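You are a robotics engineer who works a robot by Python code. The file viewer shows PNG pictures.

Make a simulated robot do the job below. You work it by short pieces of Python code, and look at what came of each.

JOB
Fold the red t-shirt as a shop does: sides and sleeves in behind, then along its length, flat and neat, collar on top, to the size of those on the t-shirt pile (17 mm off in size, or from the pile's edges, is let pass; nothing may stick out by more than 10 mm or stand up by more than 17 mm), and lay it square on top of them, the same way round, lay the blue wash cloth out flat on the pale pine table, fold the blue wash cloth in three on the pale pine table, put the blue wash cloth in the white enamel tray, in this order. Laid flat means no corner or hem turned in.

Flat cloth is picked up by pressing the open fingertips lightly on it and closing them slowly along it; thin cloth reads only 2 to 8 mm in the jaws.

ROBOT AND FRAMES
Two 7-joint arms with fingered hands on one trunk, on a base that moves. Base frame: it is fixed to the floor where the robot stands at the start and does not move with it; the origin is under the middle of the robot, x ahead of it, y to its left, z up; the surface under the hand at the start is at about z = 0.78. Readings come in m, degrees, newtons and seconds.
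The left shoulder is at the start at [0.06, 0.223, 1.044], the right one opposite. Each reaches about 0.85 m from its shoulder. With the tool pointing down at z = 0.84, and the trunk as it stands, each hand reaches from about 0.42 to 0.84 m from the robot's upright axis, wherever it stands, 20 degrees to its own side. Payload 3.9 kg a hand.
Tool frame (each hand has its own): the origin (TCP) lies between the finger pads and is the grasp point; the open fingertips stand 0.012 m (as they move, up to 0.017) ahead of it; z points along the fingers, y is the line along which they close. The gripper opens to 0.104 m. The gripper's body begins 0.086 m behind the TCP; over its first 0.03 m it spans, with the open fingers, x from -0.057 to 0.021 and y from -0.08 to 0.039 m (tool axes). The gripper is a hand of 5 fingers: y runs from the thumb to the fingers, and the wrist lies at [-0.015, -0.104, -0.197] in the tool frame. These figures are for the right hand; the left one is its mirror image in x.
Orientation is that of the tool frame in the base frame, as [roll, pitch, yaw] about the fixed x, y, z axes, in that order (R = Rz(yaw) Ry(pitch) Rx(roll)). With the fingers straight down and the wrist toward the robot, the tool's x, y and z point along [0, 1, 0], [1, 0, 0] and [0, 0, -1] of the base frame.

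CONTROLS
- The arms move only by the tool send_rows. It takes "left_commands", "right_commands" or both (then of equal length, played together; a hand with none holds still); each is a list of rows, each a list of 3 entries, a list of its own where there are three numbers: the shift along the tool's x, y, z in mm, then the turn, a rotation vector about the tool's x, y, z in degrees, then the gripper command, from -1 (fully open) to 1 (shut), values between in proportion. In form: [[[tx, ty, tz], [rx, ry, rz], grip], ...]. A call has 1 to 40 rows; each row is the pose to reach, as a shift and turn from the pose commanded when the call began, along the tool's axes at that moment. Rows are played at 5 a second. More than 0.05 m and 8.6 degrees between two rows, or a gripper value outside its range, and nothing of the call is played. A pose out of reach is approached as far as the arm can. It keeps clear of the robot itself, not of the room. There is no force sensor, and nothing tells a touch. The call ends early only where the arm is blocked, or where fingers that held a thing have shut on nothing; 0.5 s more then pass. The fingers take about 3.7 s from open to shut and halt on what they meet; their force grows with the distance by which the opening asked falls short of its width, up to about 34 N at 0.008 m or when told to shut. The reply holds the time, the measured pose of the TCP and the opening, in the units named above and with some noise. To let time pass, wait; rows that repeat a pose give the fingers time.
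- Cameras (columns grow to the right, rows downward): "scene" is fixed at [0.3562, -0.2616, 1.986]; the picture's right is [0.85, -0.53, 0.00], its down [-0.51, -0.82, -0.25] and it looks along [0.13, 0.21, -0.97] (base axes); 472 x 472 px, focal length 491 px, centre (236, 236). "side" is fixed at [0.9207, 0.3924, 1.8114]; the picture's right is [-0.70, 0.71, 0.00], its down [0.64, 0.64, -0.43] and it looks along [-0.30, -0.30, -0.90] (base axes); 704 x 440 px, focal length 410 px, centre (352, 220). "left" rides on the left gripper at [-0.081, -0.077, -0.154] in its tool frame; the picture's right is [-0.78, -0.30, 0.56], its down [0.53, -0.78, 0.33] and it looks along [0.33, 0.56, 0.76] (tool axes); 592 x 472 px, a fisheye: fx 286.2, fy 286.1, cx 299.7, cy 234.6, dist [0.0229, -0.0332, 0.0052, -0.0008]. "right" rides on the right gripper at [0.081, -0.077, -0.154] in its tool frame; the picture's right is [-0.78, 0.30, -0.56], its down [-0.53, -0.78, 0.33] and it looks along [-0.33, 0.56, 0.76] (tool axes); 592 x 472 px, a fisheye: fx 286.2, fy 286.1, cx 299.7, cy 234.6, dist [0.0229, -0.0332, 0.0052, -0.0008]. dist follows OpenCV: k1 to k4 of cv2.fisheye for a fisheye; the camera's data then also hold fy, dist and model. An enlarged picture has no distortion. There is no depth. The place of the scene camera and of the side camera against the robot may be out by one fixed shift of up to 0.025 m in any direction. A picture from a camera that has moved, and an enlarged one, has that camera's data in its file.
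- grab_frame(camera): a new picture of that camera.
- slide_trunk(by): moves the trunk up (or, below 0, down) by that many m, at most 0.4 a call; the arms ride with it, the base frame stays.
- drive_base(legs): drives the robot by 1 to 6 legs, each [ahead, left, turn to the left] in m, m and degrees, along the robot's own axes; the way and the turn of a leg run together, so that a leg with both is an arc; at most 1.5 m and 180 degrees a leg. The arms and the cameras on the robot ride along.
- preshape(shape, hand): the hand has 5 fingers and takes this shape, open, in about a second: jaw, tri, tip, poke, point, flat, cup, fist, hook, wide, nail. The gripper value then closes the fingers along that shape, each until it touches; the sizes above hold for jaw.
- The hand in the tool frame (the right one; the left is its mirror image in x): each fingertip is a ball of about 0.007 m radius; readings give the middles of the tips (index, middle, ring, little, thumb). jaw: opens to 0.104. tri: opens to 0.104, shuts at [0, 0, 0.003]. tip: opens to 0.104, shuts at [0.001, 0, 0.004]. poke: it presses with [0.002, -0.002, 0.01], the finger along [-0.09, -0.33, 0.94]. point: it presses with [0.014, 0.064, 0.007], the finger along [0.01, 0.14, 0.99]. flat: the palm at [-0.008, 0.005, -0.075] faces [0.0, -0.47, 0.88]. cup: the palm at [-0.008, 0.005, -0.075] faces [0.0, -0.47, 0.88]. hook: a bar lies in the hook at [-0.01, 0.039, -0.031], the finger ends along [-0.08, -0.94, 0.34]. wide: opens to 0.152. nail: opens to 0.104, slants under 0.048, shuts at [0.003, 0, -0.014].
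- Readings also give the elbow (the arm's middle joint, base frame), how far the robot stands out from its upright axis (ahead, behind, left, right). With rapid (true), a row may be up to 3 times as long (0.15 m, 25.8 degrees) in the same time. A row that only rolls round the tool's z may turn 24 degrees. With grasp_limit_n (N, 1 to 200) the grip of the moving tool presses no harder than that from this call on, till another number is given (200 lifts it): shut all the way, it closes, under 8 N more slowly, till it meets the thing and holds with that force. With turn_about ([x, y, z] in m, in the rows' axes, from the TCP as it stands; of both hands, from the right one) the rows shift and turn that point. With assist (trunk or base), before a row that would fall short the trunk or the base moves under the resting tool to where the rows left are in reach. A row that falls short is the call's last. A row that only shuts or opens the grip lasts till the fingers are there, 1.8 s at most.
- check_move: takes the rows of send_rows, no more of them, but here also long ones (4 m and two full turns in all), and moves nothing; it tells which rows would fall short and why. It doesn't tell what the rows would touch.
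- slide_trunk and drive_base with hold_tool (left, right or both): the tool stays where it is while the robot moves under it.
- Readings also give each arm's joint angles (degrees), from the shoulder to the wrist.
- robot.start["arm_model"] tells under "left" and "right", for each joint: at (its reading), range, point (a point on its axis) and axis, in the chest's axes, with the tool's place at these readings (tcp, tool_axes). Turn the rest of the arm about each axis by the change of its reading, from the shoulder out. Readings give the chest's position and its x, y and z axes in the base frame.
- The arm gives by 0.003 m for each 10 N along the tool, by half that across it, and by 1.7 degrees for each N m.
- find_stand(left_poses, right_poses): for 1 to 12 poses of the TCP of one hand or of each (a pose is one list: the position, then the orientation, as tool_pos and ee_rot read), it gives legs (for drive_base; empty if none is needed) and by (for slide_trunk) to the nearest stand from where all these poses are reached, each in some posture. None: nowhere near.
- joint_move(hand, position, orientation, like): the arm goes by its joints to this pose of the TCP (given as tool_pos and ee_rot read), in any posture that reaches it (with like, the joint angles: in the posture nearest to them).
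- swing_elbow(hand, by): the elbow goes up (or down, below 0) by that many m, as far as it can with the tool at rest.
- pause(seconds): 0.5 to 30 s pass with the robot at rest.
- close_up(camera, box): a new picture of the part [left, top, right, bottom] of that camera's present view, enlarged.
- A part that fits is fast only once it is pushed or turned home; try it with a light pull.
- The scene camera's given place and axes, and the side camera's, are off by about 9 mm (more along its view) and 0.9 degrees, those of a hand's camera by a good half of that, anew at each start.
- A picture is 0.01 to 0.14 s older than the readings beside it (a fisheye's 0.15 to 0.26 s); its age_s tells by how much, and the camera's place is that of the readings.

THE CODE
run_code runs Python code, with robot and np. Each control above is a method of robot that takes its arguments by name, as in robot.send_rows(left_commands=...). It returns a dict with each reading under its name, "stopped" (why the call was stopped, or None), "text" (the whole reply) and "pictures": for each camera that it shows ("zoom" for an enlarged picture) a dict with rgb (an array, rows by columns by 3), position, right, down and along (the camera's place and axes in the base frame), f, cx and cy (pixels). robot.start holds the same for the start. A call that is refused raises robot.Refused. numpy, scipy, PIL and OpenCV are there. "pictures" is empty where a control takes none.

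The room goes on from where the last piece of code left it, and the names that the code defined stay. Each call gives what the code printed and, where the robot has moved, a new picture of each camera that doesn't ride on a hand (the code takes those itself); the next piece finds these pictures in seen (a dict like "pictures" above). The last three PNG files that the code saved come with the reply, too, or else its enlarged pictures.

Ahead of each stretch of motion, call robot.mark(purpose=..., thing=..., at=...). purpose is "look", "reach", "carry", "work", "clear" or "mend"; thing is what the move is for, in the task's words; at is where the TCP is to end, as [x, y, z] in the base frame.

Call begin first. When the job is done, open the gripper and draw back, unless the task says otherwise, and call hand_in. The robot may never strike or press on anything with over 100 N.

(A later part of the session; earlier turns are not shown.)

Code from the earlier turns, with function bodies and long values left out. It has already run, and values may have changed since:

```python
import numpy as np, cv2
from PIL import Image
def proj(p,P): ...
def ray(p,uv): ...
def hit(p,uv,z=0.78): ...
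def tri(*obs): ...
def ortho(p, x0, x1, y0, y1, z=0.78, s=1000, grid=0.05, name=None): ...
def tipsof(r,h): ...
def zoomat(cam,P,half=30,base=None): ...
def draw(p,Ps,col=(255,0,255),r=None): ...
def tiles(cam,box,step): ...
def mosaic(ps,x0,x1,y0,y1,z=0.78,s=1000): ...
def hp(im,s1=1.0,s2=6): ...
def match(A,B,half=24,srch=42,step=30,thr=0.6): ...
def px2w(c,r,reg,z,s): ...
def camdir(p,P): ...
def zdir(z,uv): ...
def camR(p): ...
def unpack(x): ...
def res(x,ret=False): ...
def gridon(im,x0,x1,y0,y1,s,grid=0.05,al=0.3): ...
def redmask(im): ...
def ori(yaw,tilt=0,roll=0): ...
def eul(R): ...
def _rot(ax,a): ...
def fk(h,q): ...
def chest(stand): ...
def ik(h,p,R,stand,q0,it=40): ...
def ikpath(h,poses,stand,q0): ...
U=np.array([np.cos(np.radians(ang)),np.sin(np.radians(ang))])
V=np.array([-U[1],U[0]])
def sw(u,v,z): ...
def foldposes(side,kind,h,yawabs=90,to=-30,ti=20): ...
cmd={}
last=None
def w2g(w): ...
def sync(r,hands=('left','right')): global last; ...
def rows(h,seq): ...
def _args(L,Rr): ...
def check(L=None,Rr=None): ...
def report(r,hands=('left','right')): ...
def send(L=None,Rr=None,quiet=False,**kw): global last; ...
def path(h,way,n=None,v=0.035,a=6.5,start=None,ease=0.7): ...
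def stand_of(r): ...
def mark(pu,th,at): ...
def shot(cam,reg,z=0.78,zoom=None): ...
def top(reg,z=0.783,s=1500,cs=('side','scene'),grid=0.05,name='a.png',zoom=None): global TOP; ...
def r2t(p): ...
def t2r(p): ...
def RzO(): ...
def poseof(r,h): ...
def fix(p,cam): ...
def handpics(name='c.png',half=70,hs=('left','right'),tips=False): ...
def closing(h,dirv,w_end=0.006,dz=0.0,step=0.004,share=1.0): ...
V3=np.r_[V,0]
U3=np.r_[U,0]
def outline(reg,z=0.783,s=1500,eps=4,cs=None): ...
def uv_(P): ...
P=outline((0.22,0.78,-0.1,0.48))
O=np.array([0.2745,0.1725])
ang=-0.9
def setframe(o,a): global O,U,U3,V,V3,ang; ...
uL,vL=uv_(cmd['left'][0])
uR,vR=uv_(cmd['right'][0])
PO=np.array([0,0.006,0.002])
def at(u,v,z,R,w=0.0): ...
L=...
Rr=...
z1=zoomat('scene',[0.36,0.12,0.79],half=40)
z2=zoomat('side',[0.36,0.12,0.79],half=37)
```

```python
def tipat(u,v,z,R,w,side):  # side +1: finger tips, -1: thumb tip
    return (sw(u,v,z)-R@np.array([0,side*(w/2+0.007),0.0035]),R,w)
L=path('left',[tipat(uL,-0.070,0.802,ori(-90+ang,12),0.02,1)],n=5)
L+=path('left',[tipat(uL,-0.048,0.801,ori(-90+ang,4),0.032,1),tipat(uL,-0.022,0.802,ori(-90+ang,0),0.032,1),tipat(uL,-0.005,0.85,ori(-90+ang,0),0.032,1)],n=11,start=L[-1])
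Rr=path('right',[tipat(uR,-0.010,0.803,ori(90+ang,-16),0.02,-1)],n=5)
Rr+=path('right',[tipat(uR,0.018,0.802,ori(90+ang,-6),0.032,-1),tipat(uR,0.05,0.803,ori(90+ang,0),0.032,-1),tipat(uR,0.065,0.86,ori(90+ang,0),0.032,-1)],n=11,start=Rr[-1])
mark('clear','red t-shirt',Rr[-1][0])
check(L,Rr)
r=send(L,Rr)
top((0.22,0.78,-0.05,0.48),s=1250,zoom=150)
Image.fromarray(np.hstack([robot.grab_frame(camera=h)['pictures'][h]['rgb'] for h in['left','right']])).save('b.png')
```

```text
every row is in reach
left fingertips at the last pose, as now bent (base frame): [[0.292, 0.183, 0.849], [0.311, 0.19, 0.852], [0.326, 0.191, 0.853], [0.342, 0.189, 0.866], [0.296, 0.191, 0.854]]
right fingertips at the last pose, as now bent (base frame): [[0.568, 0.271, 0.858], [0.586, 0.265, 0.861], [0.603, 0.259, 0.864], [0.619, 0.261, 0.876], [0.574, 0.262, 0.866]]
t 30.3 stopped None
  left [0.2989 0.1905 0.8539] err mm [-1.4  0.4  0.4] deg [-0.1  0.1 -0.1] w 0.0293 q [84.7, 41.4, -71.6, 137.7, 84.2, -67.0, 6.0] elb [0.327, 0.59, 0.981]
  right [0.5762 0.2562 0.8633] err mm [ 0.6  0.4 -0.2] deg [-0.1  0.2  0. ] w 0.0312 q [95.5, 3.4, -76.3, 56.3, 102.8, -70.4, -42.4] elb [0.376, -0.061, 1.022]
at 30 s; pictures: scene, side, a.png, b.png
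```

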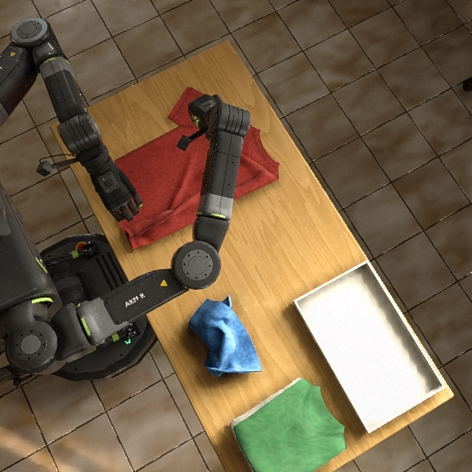

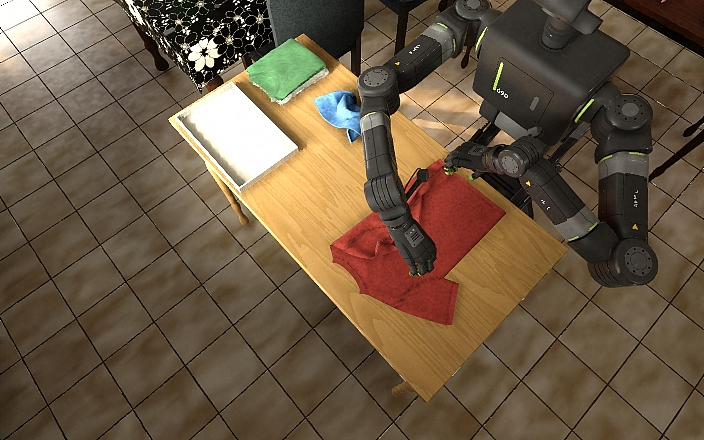

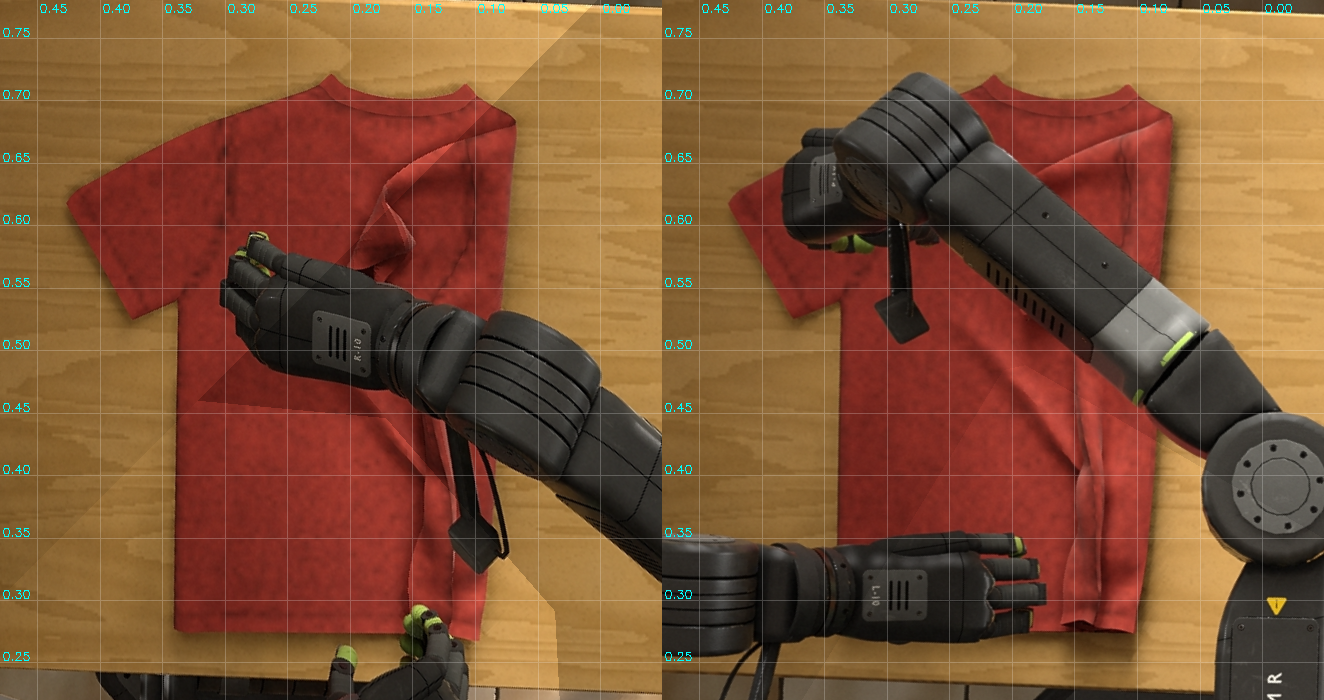

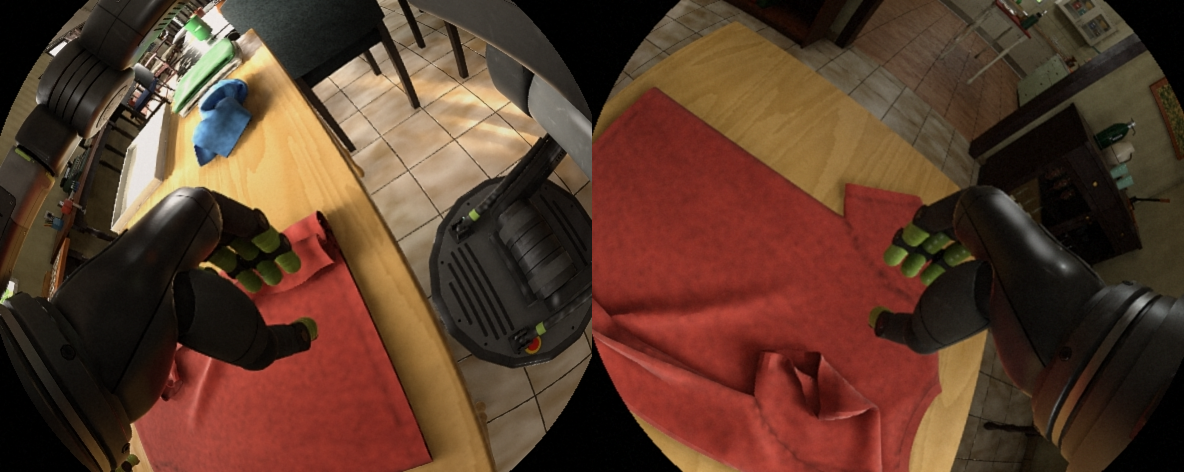

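```python
def hz(h,P,half=70,gam=0.75):
    b=robot.grab_frame(camera=h)['pictures'][h]
    z=fix(zoomat(h,t2r(P) if h in('left','right') else P,half=half,base=b),h)
    return dict(z,rgb=(255*(z['rgb']/255.)**gam).astype(np.uint8))
def hcat(ims,name):
    H=max(i.shape[0] for i in ims);Image.fromarray(np.hstack([np.pad(i,((0,H-i.shape[0]),(0,0),(0,0))) for i in ims])).save(name)
A1=hz('right',[0.575,0.155,0.79],70);A2=hz('side',[0.59,0.15,0.79],37)
B1=hz('left',[0.29,0.125,0.79],55);B2=hz('scene',[0.36,0.14,0.79],45)
hcat([A1['rgb'],A2['rgb']],'a.png');hcat([B1['rgb'],B2['rgb']],'b.png')
reg=(0.25,0.74,0.05,0.3)
ps=[fix(p,'right') for p in tiles('right',[0,230,330,472],125)]
Image.fromarray(gridon(mosaic(ps,*reg,z=0.79,s=2000),*reg,2000,0.02,0.15)).save('c.png')
```

```text
at 30 s; pictures: a.png, b.png, c.png
```

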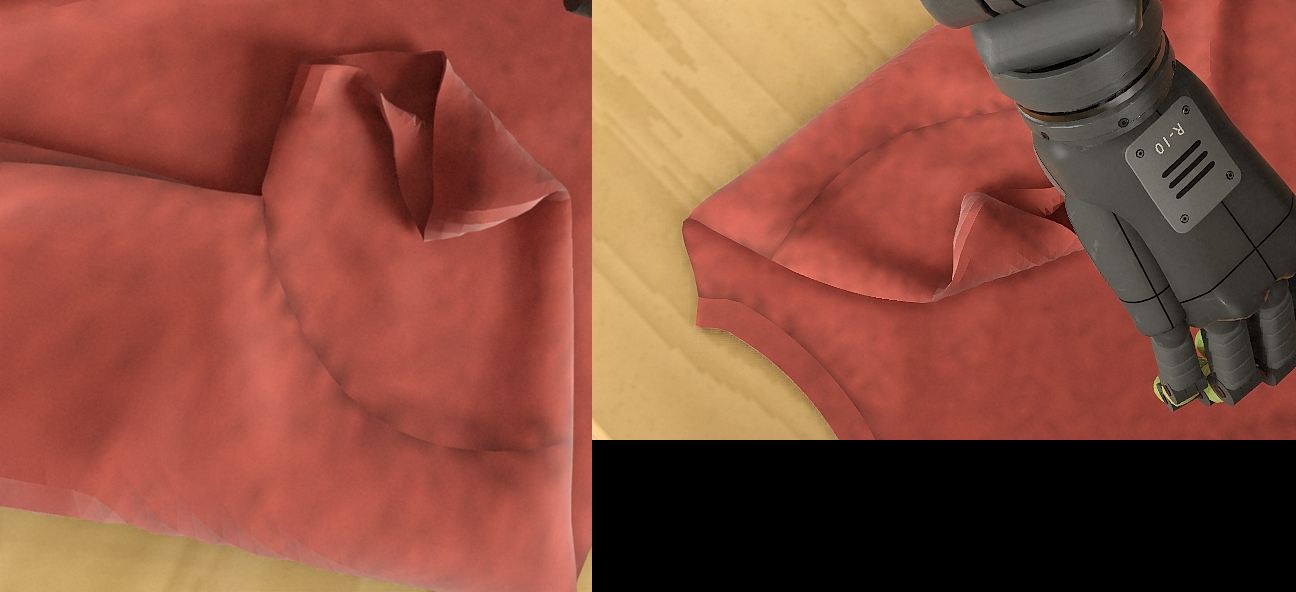

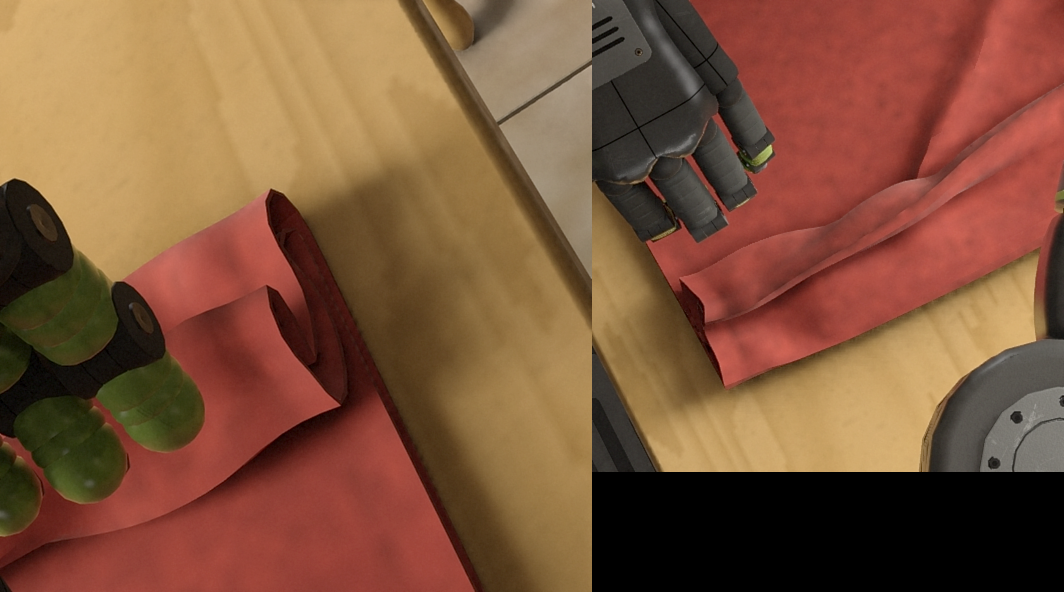

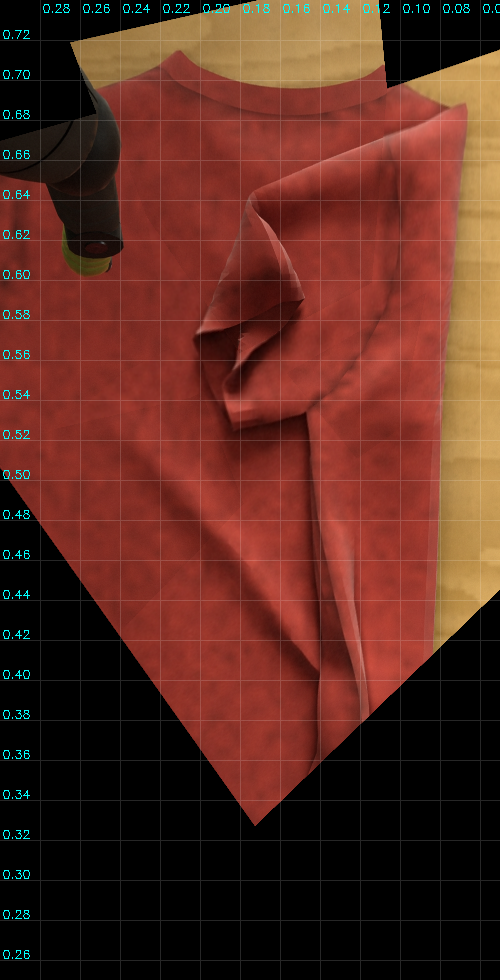

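```python
import matplotlib
def heightmap(views,reg,z0=0.778,z1=0.83,dz=0.001,s=1000,win=4.0):
    zs=np.arange(z0,z1,dz);sc=[]
    for z in zs:
        ims=[mosaic(v,*reg,z=z,s=s) for v in views];gs=[hp(i,0.8,4) for i in ims]
        ok=[(i.max(2)>0)&((i.max(2).astype(int)-i.min(2))>0.3*i.max(2)) for i in ims]
        B=lambda a:cv2.GaussianBlur(a,(0,0),win);tot=0;n=0
        vs=[B(g*g)+1e-6 for g in gs]
        for i in range(len(gs)):
            for j in range(i):
                m=(ok[i]&ok[j]).astype(np.float32);tot=tot+m*np.clip(B(gs[i]*gs[j])/np.sqrt(vs[i]*vs[j]),0,1)**2;n=n+m
        sc.append(tot/np.maximum(n,1)**0.7)
    sc=np.array(sc);sc2=np.array([cv2.GaussianBlur(a,(0,0),2.5) for a in sc])
    return zs[sc2.argmax(0)],sc2.max(0)
def showh(Hm,cf,reg,s,base=0.78,rng=0.03,up=2,thr=0.2,step=0.02):
    c=cv2.applyColorMap(np.clip((Hm-base)/rng*255,0,255).astype(np.uint8),cv2.COLORMAP_TURBO)[...,::-1].copy();c[cf<thr]=40
    c=cv2.resize(c,None,fx=up,fy=up,interpolation=cv2.INTER_NEAREST)
    k=int(step*s)
    for r_ in range(k//2,Hm.shape[0],k):
        for c_ in range(k//2,Hm.shape[1],k):
            if cf[r_,c_]>=thr: cv2.putText(c,'%d'%round((Hm[r_,c_]-base)*1000),(c_*up-7,r_*up+4),0,0.38,(255,255,255),1)
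    return gridon(c,*reg,s*up,0.05,0.2)
reg=(0.25,0.74,0.05,0.3)
vs=[shot('side',reg,0.79,100),shot('scene',reg,0.79,100),ps,[fix(p,'left') for p in tiles('left',[140,180,460,472],160)]]
Hm,cf=heightmap(vs,reg,z1=0.82)
hcat([showh(Hm,cf,reg,1000),gridon(mosaic(vs[0],*reg,z=0.79,s=2000),*reg,2000,0.05,0.15),gridon(mosaic(vs[1],*reg,z=0.79,s=2000),*reg,2000,0.05,0.15)],'a.png')
print('sleeve tip',tri((A1,(425,240)),(A2,(965-592,194))),'sleeve kink',tri((A1,(568,193)),(A2,(938-592,300))))
print('tail corner',tri((B1,(268,287)),(B2,(706-592,321))),'inner bend',tri((B1,(343,402)),(B2,(681-592,279))),'fold',tri((B1,(271,191)),(B2,(726-592,387))))
```

```text
Traceback (most recent call last):
  File "code23", line 2, in <module>
    import matplotlib
ModuleNotFoundError: No module named 'matplotlib'
at 30 s; pictures: none, as the robot has not moved
```

```python
def heightmap(views,reg,z0=0.778,z1=0.83,dz=0.001,s=1000,win=4.0):
    zs=np.arange(z0,z1,dz);sc=[]
    for z in zs:
        ims=[mosaic(v,*reg,z=z,s=s) for v in views];gs=[hp(i,0.8,4) for i in ims]
        ok=[(i.max(2)>0)&((i.max(2).astype(int)-i.min(2))>0.3*i.max(2)) for i in ims]
        B=lambda a:cv2.GaussianBlur(a,(0,0),win);tot=0;n=0
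        vs=[B(g*g)+1e-6 for g in gs]
        for i in range(len(gs)):
            for j in range(i):
                m=(ok[i]&ok[j]).astype(np.float32);tot=tot+m*np.clip(B(gs[i]*gs[j])/np.sqrt(vs[i]*vs[j]),0,1)**2;n=n+m
        sc.append(tot/np.maximum(n,1)**0.7)
    sc=np.array(sc);sc2=np.array([cv2.GaussianBlur(a,(0,0),2.5) for a in sc])
    return zs[sc2.argmax(0)],sc2.max(0)
def showh(Hm,cf,reg,s,base=0.78,rng=0.03,up=2,thr=0.2,step=0.015):
    c=cv2.applyColorMap(np.clip((Hm-base)/rng*255,0,255).astype(np.uint8),cv2.COLORMAP_TURBO)[...,::-1].copy();c[cf<thr]=40
    c=cv2.resize(c,None,fx=up,fy=up,interpolation=cv2.INTER_NEAREST)
    k=int(step*s)
    for r_ in range(k//2,Hm.shape[0],k):
        for c_ in range(k//2,Hm.shape[1],k):
            if cf[r_,c_]>=thr: cv2.putText(c,'%d'%round((Hm[r_,c_]-base)*1000),(c_*up-7,r_*up+4),0,0.38,(0,0,0),1)
    return gridon(c,*reg,s*up,0.05,0.2)
reg=(0.25,0.74,0.05,0.3)
vs=[shot('side',reg,0.79,100),shot('scene',reg,0.79,100),ps,[fix(p,'left') for p in tiles('left',[140,180,460,472],160)]]
Hm,cf=heightmap(vs,reg,z1=0.82)
hcat([showh(Hm,cf,reg,1000),gridon(mosaic(vs[0],*reg,z=0.79,s=2000),*reg,2000,0.05,0.15),gridon(mosaic(vs[1],*reg,z=0.79,s=2000),*reg,2000,0.05,0.15)],'a.png')
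print('sleeve tip',tri((A1,(425,240)),(A2,(965-592,194))),'sleeve kink',tri((A1,(568,193)),(A2,(938-592,300))))
print('tail corner',tri((B1,(268,287)),(B2,(706-592,321))),'inner bend',tri((B1,(343,402)),(B2,(681-592,279))),'fold',tri((B1,(271,191)),(B2,(726-592,387))))
```

```text
sleeve tip (array([0.58887726, 0.14927672, 0.79483619]), [0.0007, 0.0007]) sleeve kink (array([0.6349842 , 0.17604229, 0.80091047]), [0.0013, 0.0013])
tail corner (array([0.28158478, 0.12852979, 0.80457855]), [0.0009, 0.0009]) inner bend (array([0.28061329, 0.15600372, 0.79502131]), [0.001, 0.001]) fold (array([0.27422551, 0.09911002, 0.79338734]), [0.0002, 0.0002])
at 30 s; pictures: a.png
```

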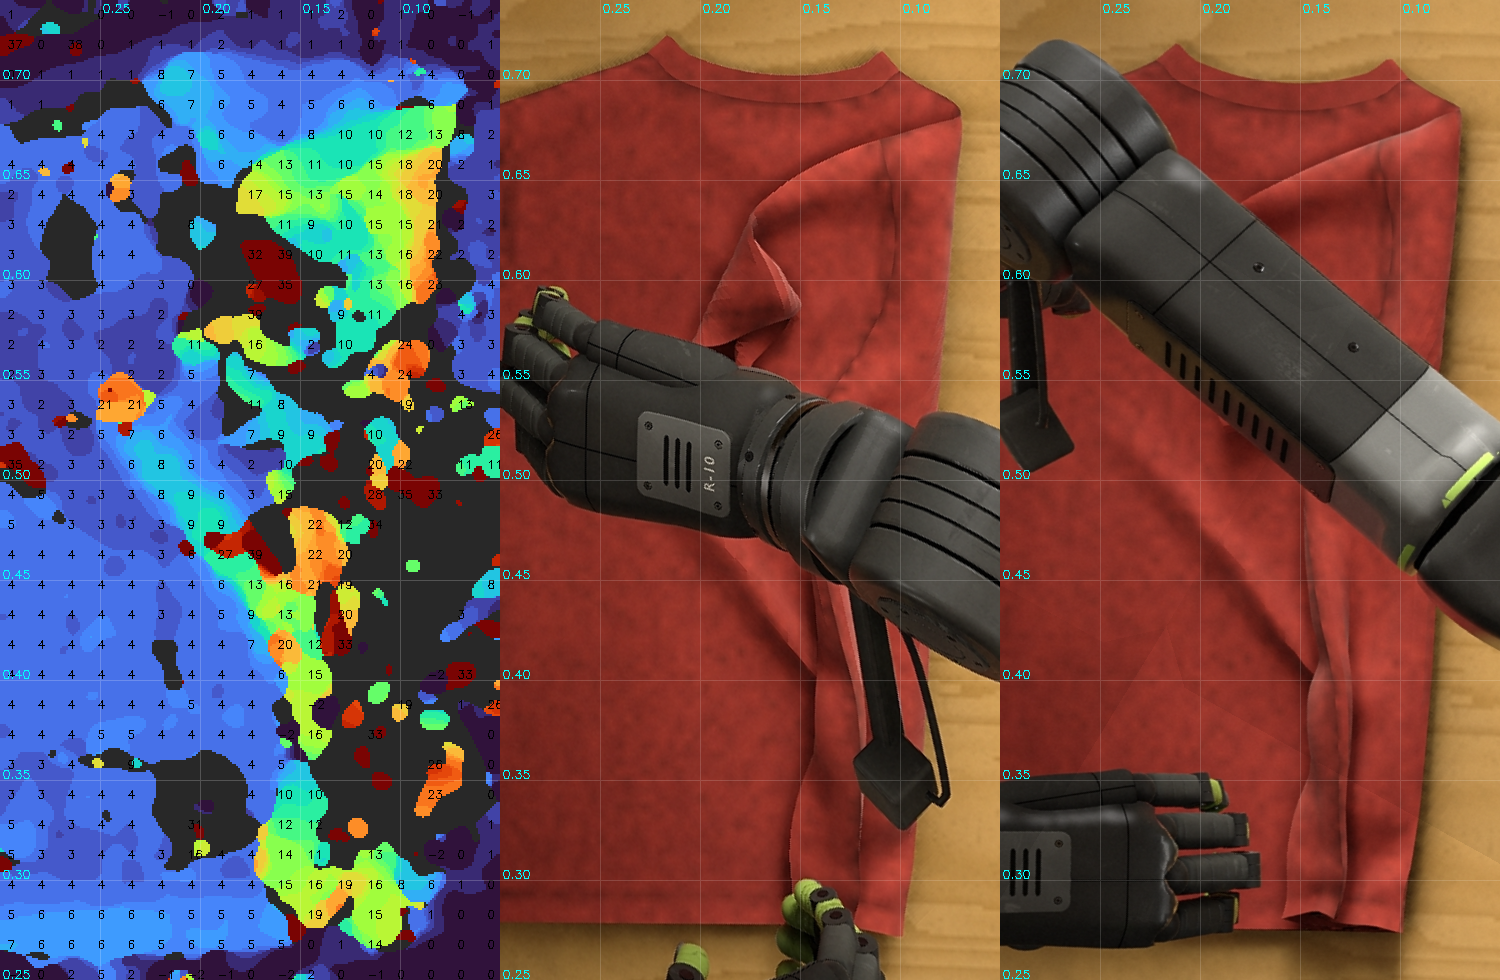

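```python
def tipw(P,R,w,side,x=0.0): return (np.array(P,float)-R@np.array([x,side*(w/2+0.007),0.0035]),R,w)
RLm=ori(-90+ang,-12,12);RRm=ori(67,0,-6)
dS=np.array([np.cos(np.radians(67)),np.sin(np.radians(67)),0]);T=np.array([0.589,0.149,0.7985])
gL=tipw([0.289,0.114,0.8005],RLm,0.026,1,-0.006)
gR=tipw(T-0.010*dS,RRm,0.026,-1)
up=lambda g,dz:(g[0]+[0,0,dz],g[1],g[2])
L=path('left',[up(gL,0.028),gL],n=10);Rr=path('right',[up(gR,0.035),gR],n=10)
mark('mend','red t-shirt',gR[0])
check(L,Rr);r=send(L,Rr)
handpics(half=55)
```

```text
every row is in reach
left fingertips at the last pose, as now bent (base frame): [[0.288, 0.114, 0.8], [0.305, 0.113, 0.804], [0.32, 0.11, 0.81], [0.332, 0.105, 0.825], [0.294, 0.159, 0.812]]
right fingertips at the last pose, as now bent (base frame): [[0.597, 0.184, 0.797], [0.612, 0.177, 0.799], [0.628, 0.171, 0.805], [0.64, 0.167, 0.818], [0.584, 0.139, 0.799]]
t 33.3 stopped None
  left [0.2936 0.1322 0.81  ] err mm [-0.8 -0.3  0.8] deg [ 0.1 -0.2  0.1] w 0.025 q [89.9, 18.9, -86.1, 134.1, 63.2, -78.8, 21.7] elb [0.383, 0.473, 0.99]
  right [0.5931 0.1576 0.8018] err mm [ 0.5 -0.7 -0.2] deg [-0.1  0.1 -0. ] w 0.0273 q [90.9, 22.5, -83.3, 79.5, 84.9, -54.3, -16.2] elb [0.351, -0.167, 0.997]
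at 33 s; pictures: scene, side, c.png
```

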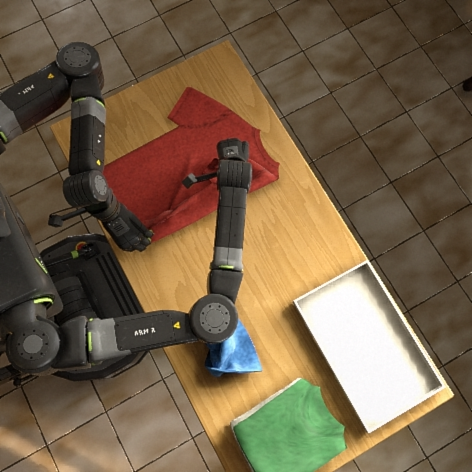

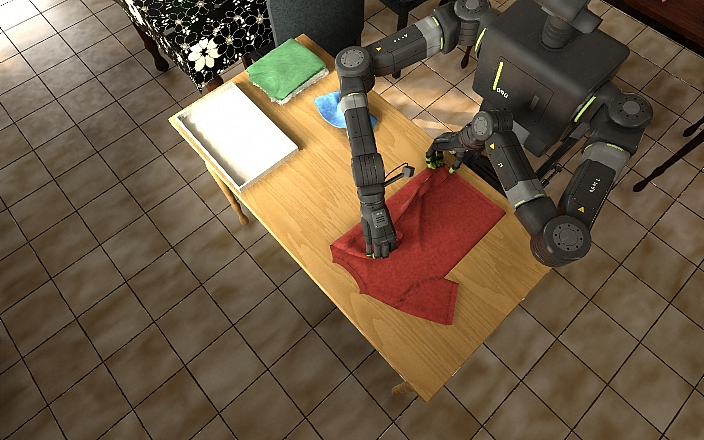

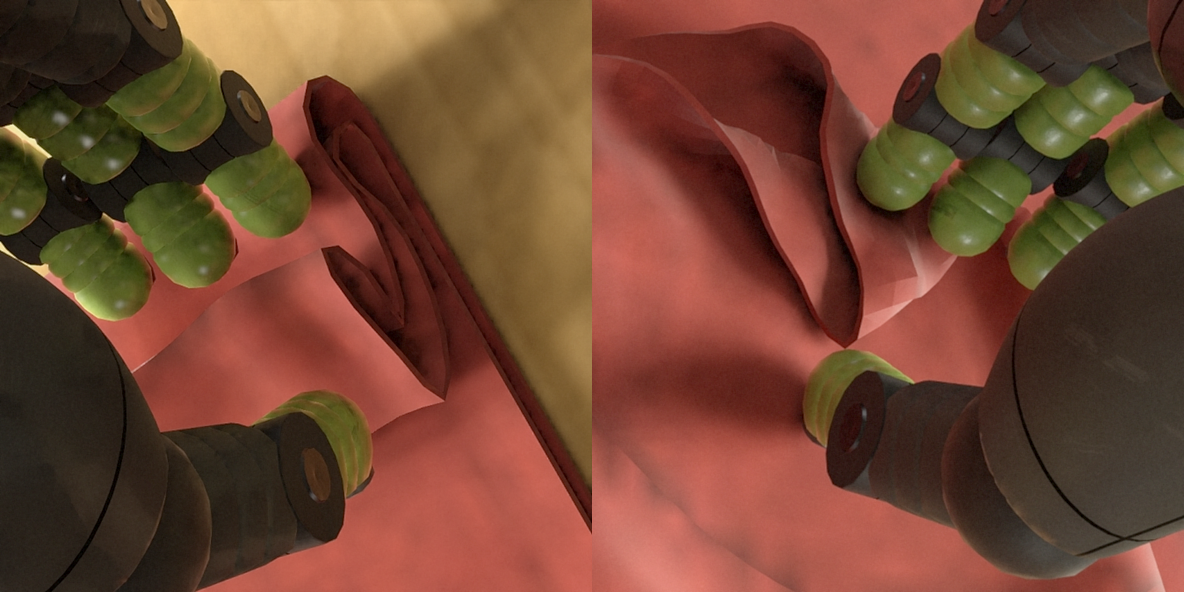

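```python
L=closing('left',-cmd['left'][1][:,1],w_end=0.002,step=0.0043)[1:];Rr=closing('right',cmd['right'][1][:,1],w_end=0.002,step=0.0043)[1:]
r=send(L,Rr,grasp_limit_n=8)
for h in['left','right']:print(r[h+'_fingertips'])
handpics(half=55)
```

```text
t 35.4 stopped None
  left [0.294  0.1448 0.8127] err mm [-0.6  0.6  1. ] deg [ 0.1 -0.2  0.1] w 0.0 q [90.2, 21.3, -85.4, 135.9, 64.1, -78.8, 21.0] elb [0.38, 0.486, 0.991]
  right [0.5978 0.1693 0.8023] err mm [ 0.5 -0.1  0.3] deg [-0.1  0.1 -0. ] w 0.009 q [91.9, 20.4, -84.5, 77.4, 85.6, -53.6, -16.1] elb [0.356, -0.156, 1.0]
[[-0.0055, 0.0024, 0.0037], [0.0118, 0.0009, 0.0041], [0.0272, -0.0007, 0.0005], [0.0437, 0.0023, -0.0116], [0.0008, -0.0065, 0.0034]]
[[0.0057, 0.0101, 0.0029], [-0.011, 0.0106, 0.0034], [-0.0281, 0.0072, -0.0005], [-0.0417, 0.0092, -0.0121], [0.0012, -0.0066, 0.0008]]
at 36 s; pictures: scene, side, c.png
```

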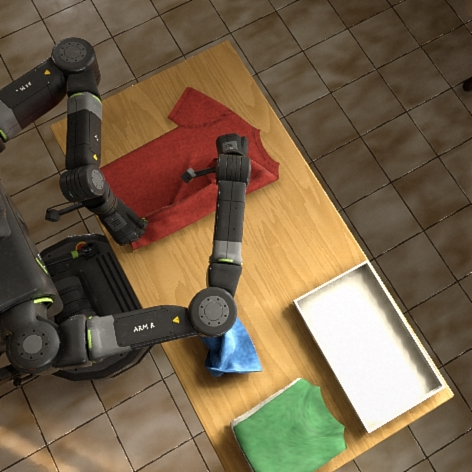

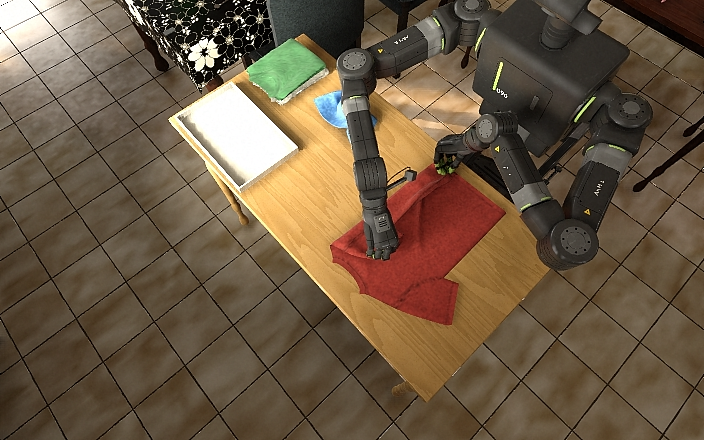

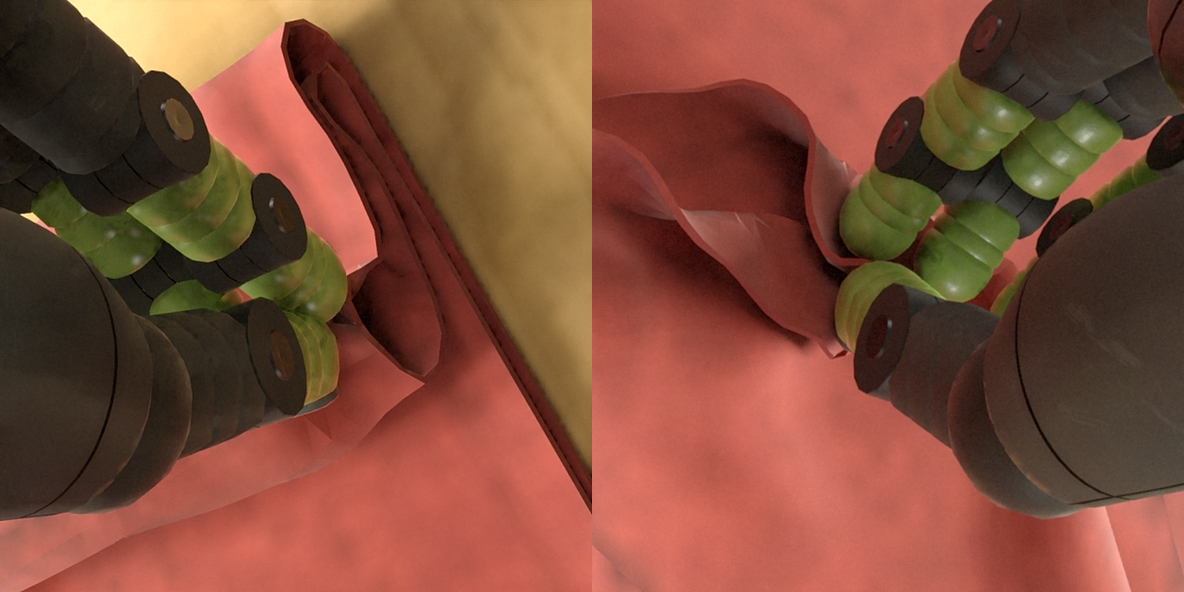

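```python
pL=cmd['left'][0];pR=cmd['right'][0]
L=path('left',[(pL+[-0.002,0.016,0.004],ori(-90+ang,0,10),0),(pL+[-0.004,0.031,-0.010],ori(-90+ang,12,8),0)],n=10)
Rr=path('right',[(pR+0.012*dS+[0,0,0.014],ori(67,-6,-6),0),(pR+0.036*dS+[0,0,0.016],ori(67,-16,-6),0),(pR+0.054*dS+[0,0,0.002],ori(67,-24,-6),0)],n=10)
mark('mend','red t-shirt',Rr[-1][0])
r=send(L,Rr)
handpics(half=90)
top((0.22,0.78,0.02,0.38),s=1500,zoom=150,z=0.788)
```

```text
t 38.8 stopped None
  left [0.2895 0.1751 0.8028] err mm [-1.1 -0.1  1.1] deg [-0.1  0.   0.1] w 0.0 q [74.1, 48.2, -81.5, 144.2, 57.2, -49.3, 7.6] elb [0.289, 0.621, 0.944]
  right [0.6197 0.219  0.804 ] err mm [ 1.3 -0.1  0. ] deg [-0.1 -0.2 -0.1] w 0.0008 q [98.3, -9.9, -89.0, 35.9, 88.5, -75.1, -26.7] elb [0.371, 0.016, 1.034]
at 41 s; pictures: scene, side, c.png, a.png
```

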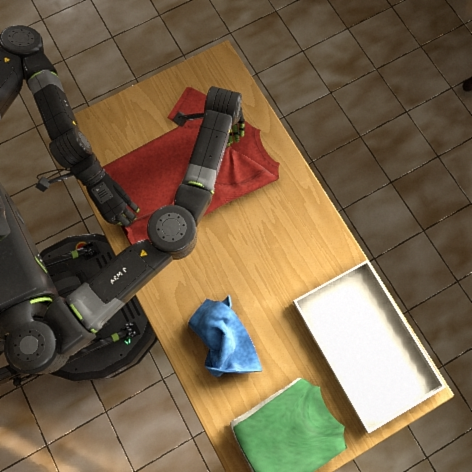

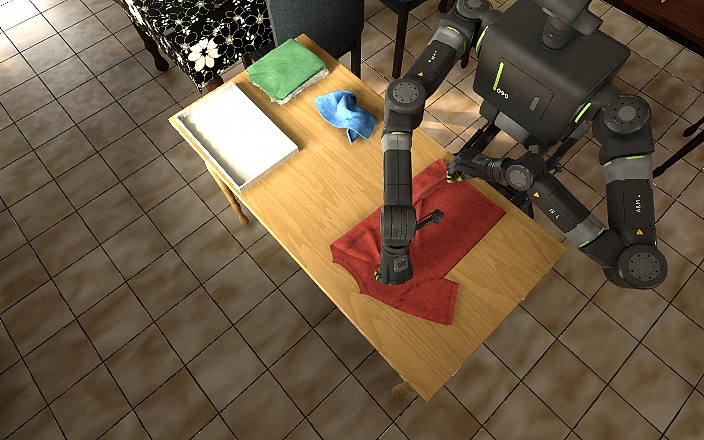

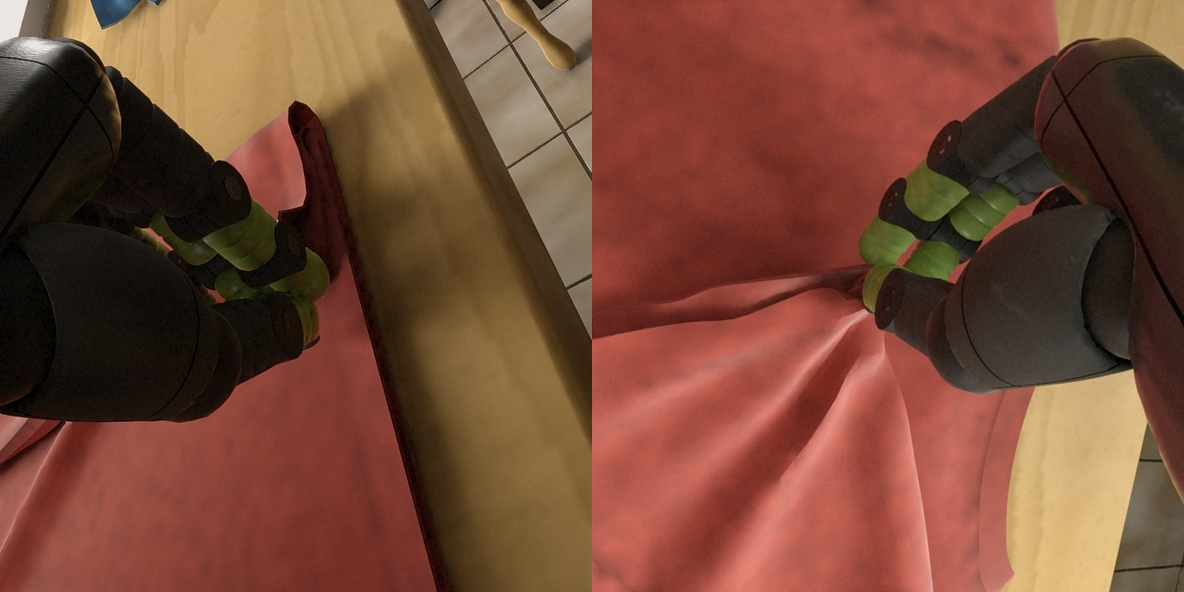

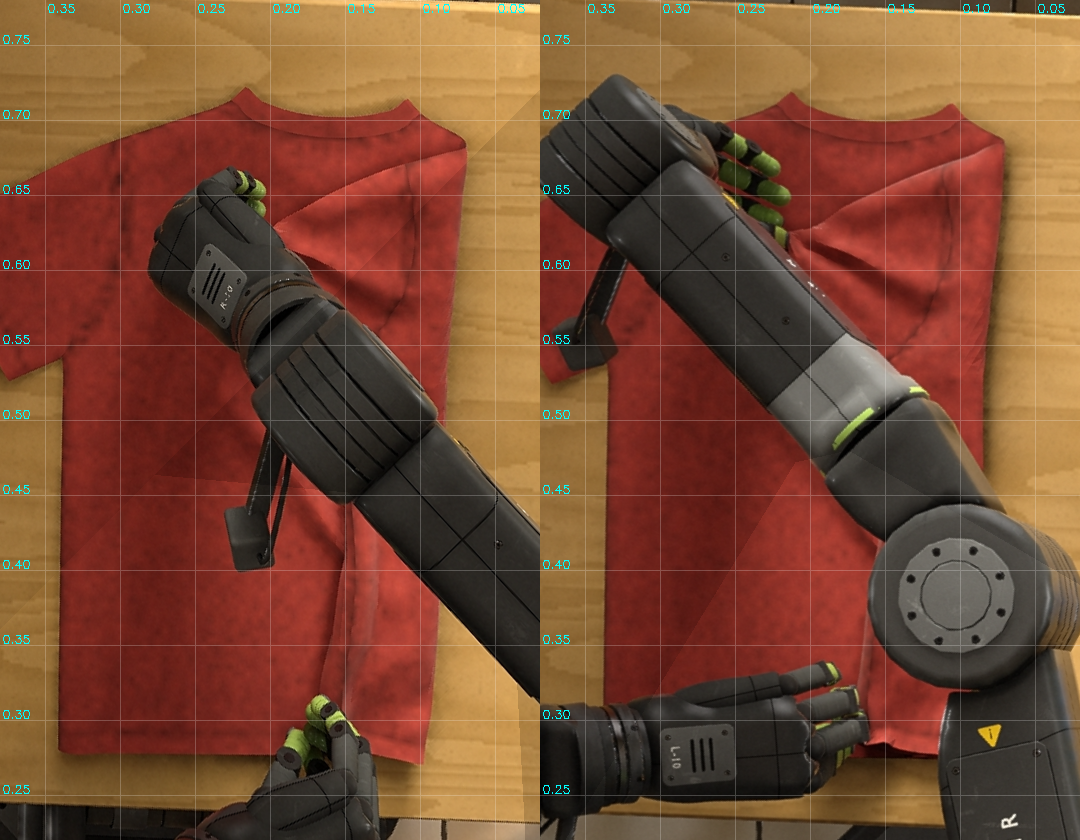

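```python
pR=cmd['right'][0];pL=cmd['left'][0]
Rr=path('right',[(pR+0.010*dS+[0,0,0.001],ori(67,-12,-6),0.02)],n=5)
Rr+=path('right',[(pR+0.028*dS+[0,0,0.012],ori(72,-4,-3),0.028),(np.array([0.57,0.22,0.88]),ori(80),0.028)],n=8,start=Rr[-1])
L=path('left',[(pL+[0,0.004,0.03],ori(-90+ang,4,8),0.012),(pL+[0,-0.01,0.045],ori(-90+ang,-4,8),0.022)],n=13)
mark('clear','red t-shirt',Rr[-1][0])
r=send(L,Rr)
B1=hz('left',[0.29,0.14,0.79],50);B2=hz('side',[0.36,0.14,0.79],37);B3=hz('right',[0.45,0.15,0.79],110)
hcat([B1['rgb'],B2['rgb']],'b.png')
top((0.22,0.78,0.02,0.38),s=1500,zoom=150,z=0.79,cs=('side','scene','right'))
Image.fromarray(B3['rgb']).save('c.png')
```

```text
t 41.8 stopped None
  left [0.291  0.1772 0.8094] err mm [  0.4  12.  -37.3] deg [-14.7   0.2  -0.4] w 0.007 q [76.3, 47.7, -81.0, 144.1, 60.1, -50.9, 7.1] elb [0.294, 0.619, 0.951]
  right [0.6221 0.2245 0.805 ] err mm [ 52.1   4.5 -75. ] deg [-17.8  -0.9 -12.2] w 0.0125 q [97.1, -3.9, -86.9, 45.5, 87.8, -69.3, -23.2] elb [0.376, -0.019, 1.027]
time_s: 41.8
left_tool_pos: [0.2908, 0.1793, 0.8094]
left_ee_rot: [169.2, -7.9, 0.2]
left_grip_width: 0.007
left_shape: jaw
left_fingertips: [[-0.007, 0.0102, 0.0039], [0.0117, 0.0092, 0.0039], [0.0264, 0.01, -0.0007], [0.0424, 0.0108, -0.0118], [0.0014, -0.0112, 0.002]]
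left_joint angles: [76.3, 47.7, -81.0, 144.1, 60.1, -50.9, 7.1]
left_elbow: [0.294, 0.619, 0.951]
left hand out of reach, approached as far as the arm can: row 3 (row 3: joint 4 at its end (1 is at the shoulder); short by 0.007 m and 1.0 degrees)
right_tool_pos: [0.6219, 0.2266, 0.805]
right_ee_rot: [-163.1, 5.7, 158.5]
right_grip_width: 0.0125
right_shape: jaw
right_fingertips: [[0.006, 0.0125, 0.0045], [-0.0109, 0.0135, 0.0041], [-0.0278, 0.0128, -0.0003], [-0.0432, 0.0165, -0.0124], [-0.0003, -0.0144, 0.0037]]
right_joint angles: [97.1, -3.9, -86.9, 45.5, 87.8, -69.3, -23.2]
right_elbow: [0.376, -0.019, 1.027]
left joints allow a turn about the tool's z of: [240.0, 0.0]
right joints allow a turn about the tool's z of: [100.0, -20.0]
trunk travel left (down, up): [-0.169, 0.222]
robot x, y, heading: [-0.0013, 0.176, -2.3]
stands out: [0.69, 0.43, 0.52, 0.28]
chest position: [0.022, 0.179, 1.0498]
chest axes: [[0.983, -0.0421, -0.1786], [0.0426, 0.9991, -0.0012], [0.1784, -0.0064, 0.9839]]
at 42 s; pictures: scene, side, b.png, a.png, c.png
```

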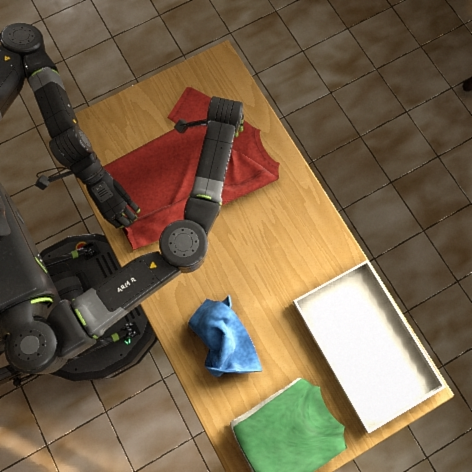

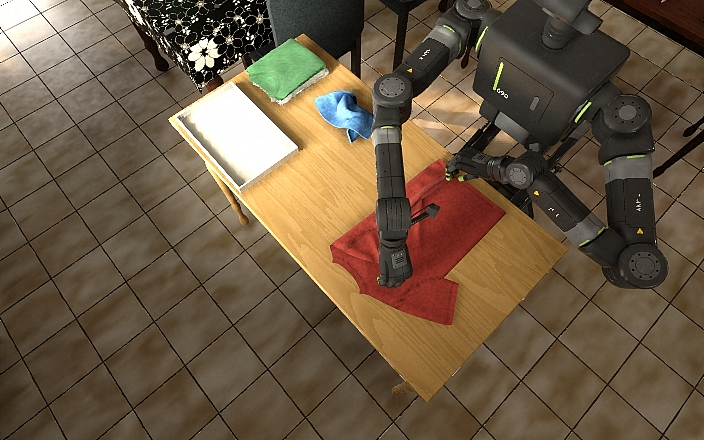

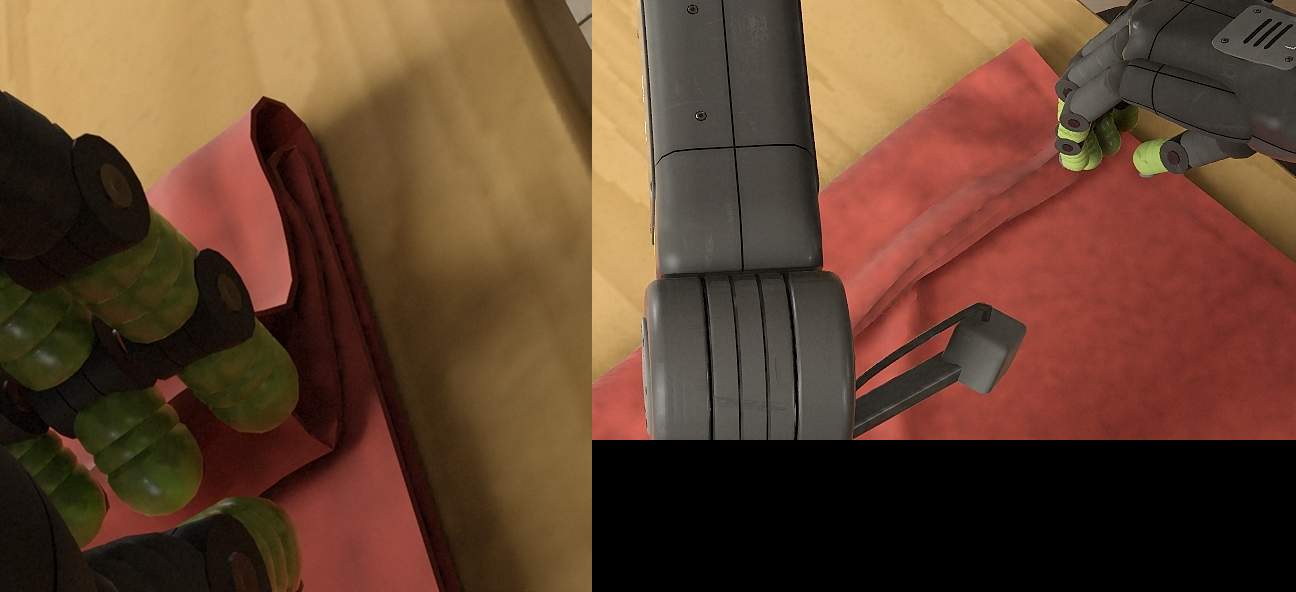

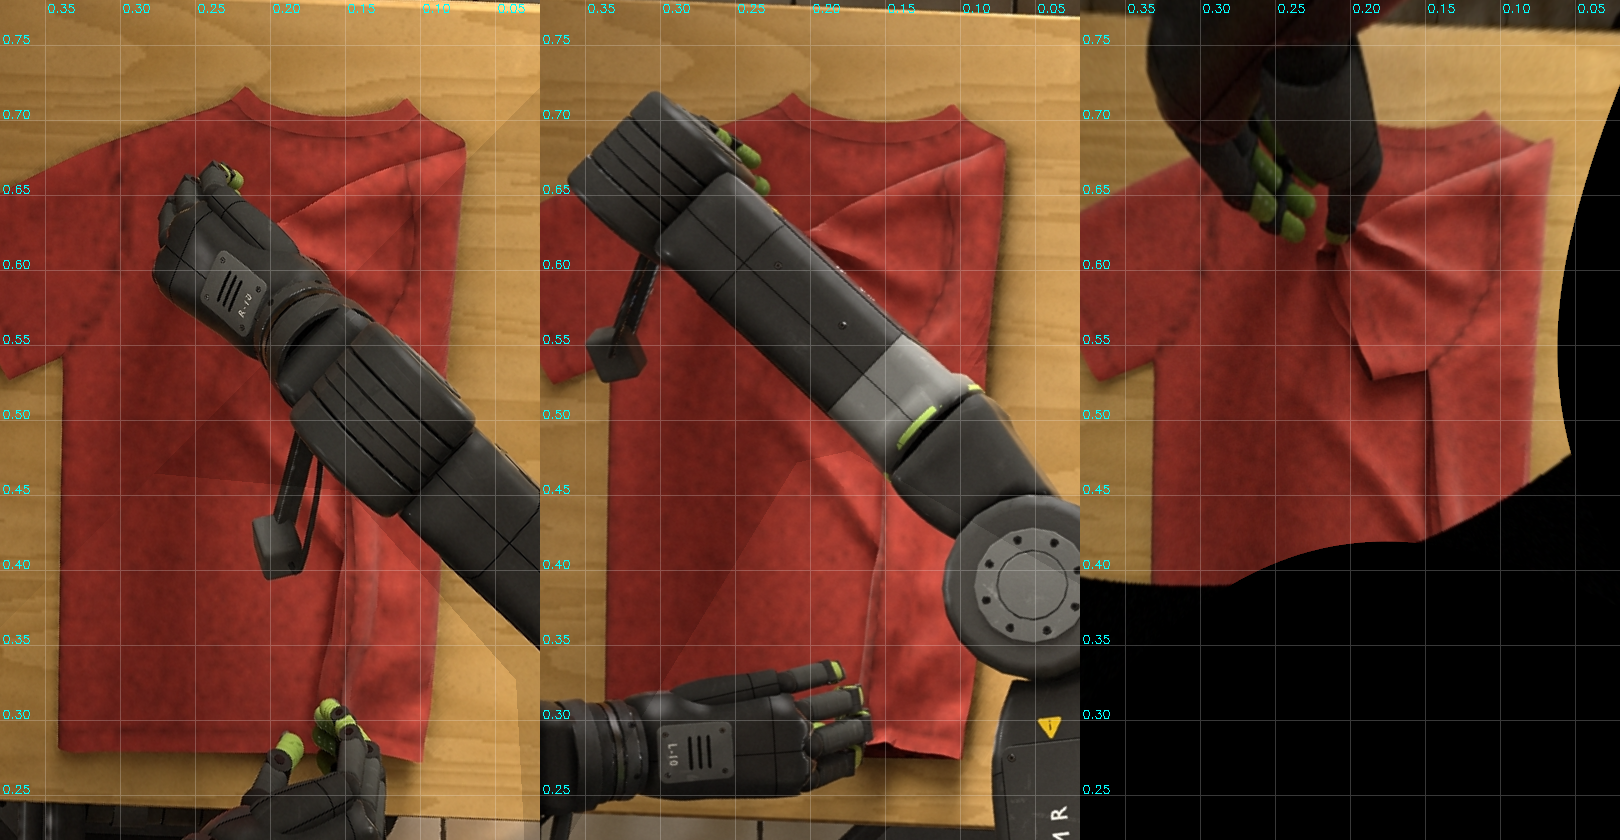

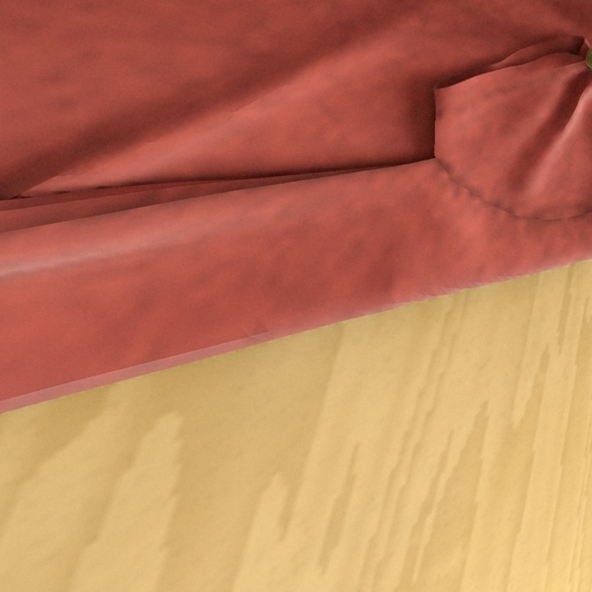

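```python
def sync(r,hands=('left','right'),w=None):
    global last;last=r
    for h in hands:
        p,R=poseof(r,h);cmd[h]=(p,R,r[h+'_grip_width'] if w is None else w)
def go(L=None,Rr=None,**kw):
    t=robot.check_move(**_args(L,Rr))['text']
    if not t.startswith('every row is in reach'): print(t);raise SystemExit('not in reach')
    return send(L,Rr,**kw)
sync(r)
Rb=ori(-90+ang,-22,0)
L=path('left',[tipw([0.305,0.145,0.825],ori(-90+ang,-6,4),0.02,1),tipw([0.318,0.118,0.812],Rb,0.024,1),tipw([0.318,0.124,0.799],Rb,0.026,1)],n=8)
L+=path('left',[tipw([0.316,0.15,0.7965],Rb,0.026,1),tipw([0.314,0.187,0.7965],Rb,0.026,1),tipw([0.35,0.205,0.85],Rb,0.026,1)],n=12,start=L[-1])
Rr=path('right',[(pR+0.016*dS+[0,0,0.002],ori(67,-12,-6),0.026)],n=4)
Rr+=path('right',[(pR+0.030*dS+[0,0,0.016],ori(70,-4,-3),0.028),(np.array([0.58,0.17,0.90]),ori(72),0.028)],n=16,start=Rr[-1])
mark('mend','red t-shirt',L[-1][0])
r=go(L,Rr)
B1=hz('left',[0.30,0.14,0.79],60);B3=hz('right',[0.58,0.18,0.79],90)
hcat([B1['rgb'],B3['rgb']],'b.png')
top((0.22,0.78,0.02,0.38),s=1500,zoom=150,z=0.79,cs=('side','scene','right'))
```

```text
t 46.5 stopped None
  left [0.3504 0.2208 0.8607] err mm [ 0.1 -1.4 -0. ] deg [0.3 0.2 0.2] w 0.0246 q [99.0, 32.2, -80.8, 123.2, 93.3, -83.1, 2.9] elb [0.362, 0.544, 1.042]
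  right [0.5797 0.1689 0.8997] err mm [-0.3 -1.1 -0.3] deg [-0.1  0.  -0. ] w 0.0273 q [98.3, 19.9, -76.8, 74.8, 98.0, -67.0, -21.7] elb [0.359, -0.153, 1.039]
at 47 s; pictures: scene, side, b.png, a.png
```

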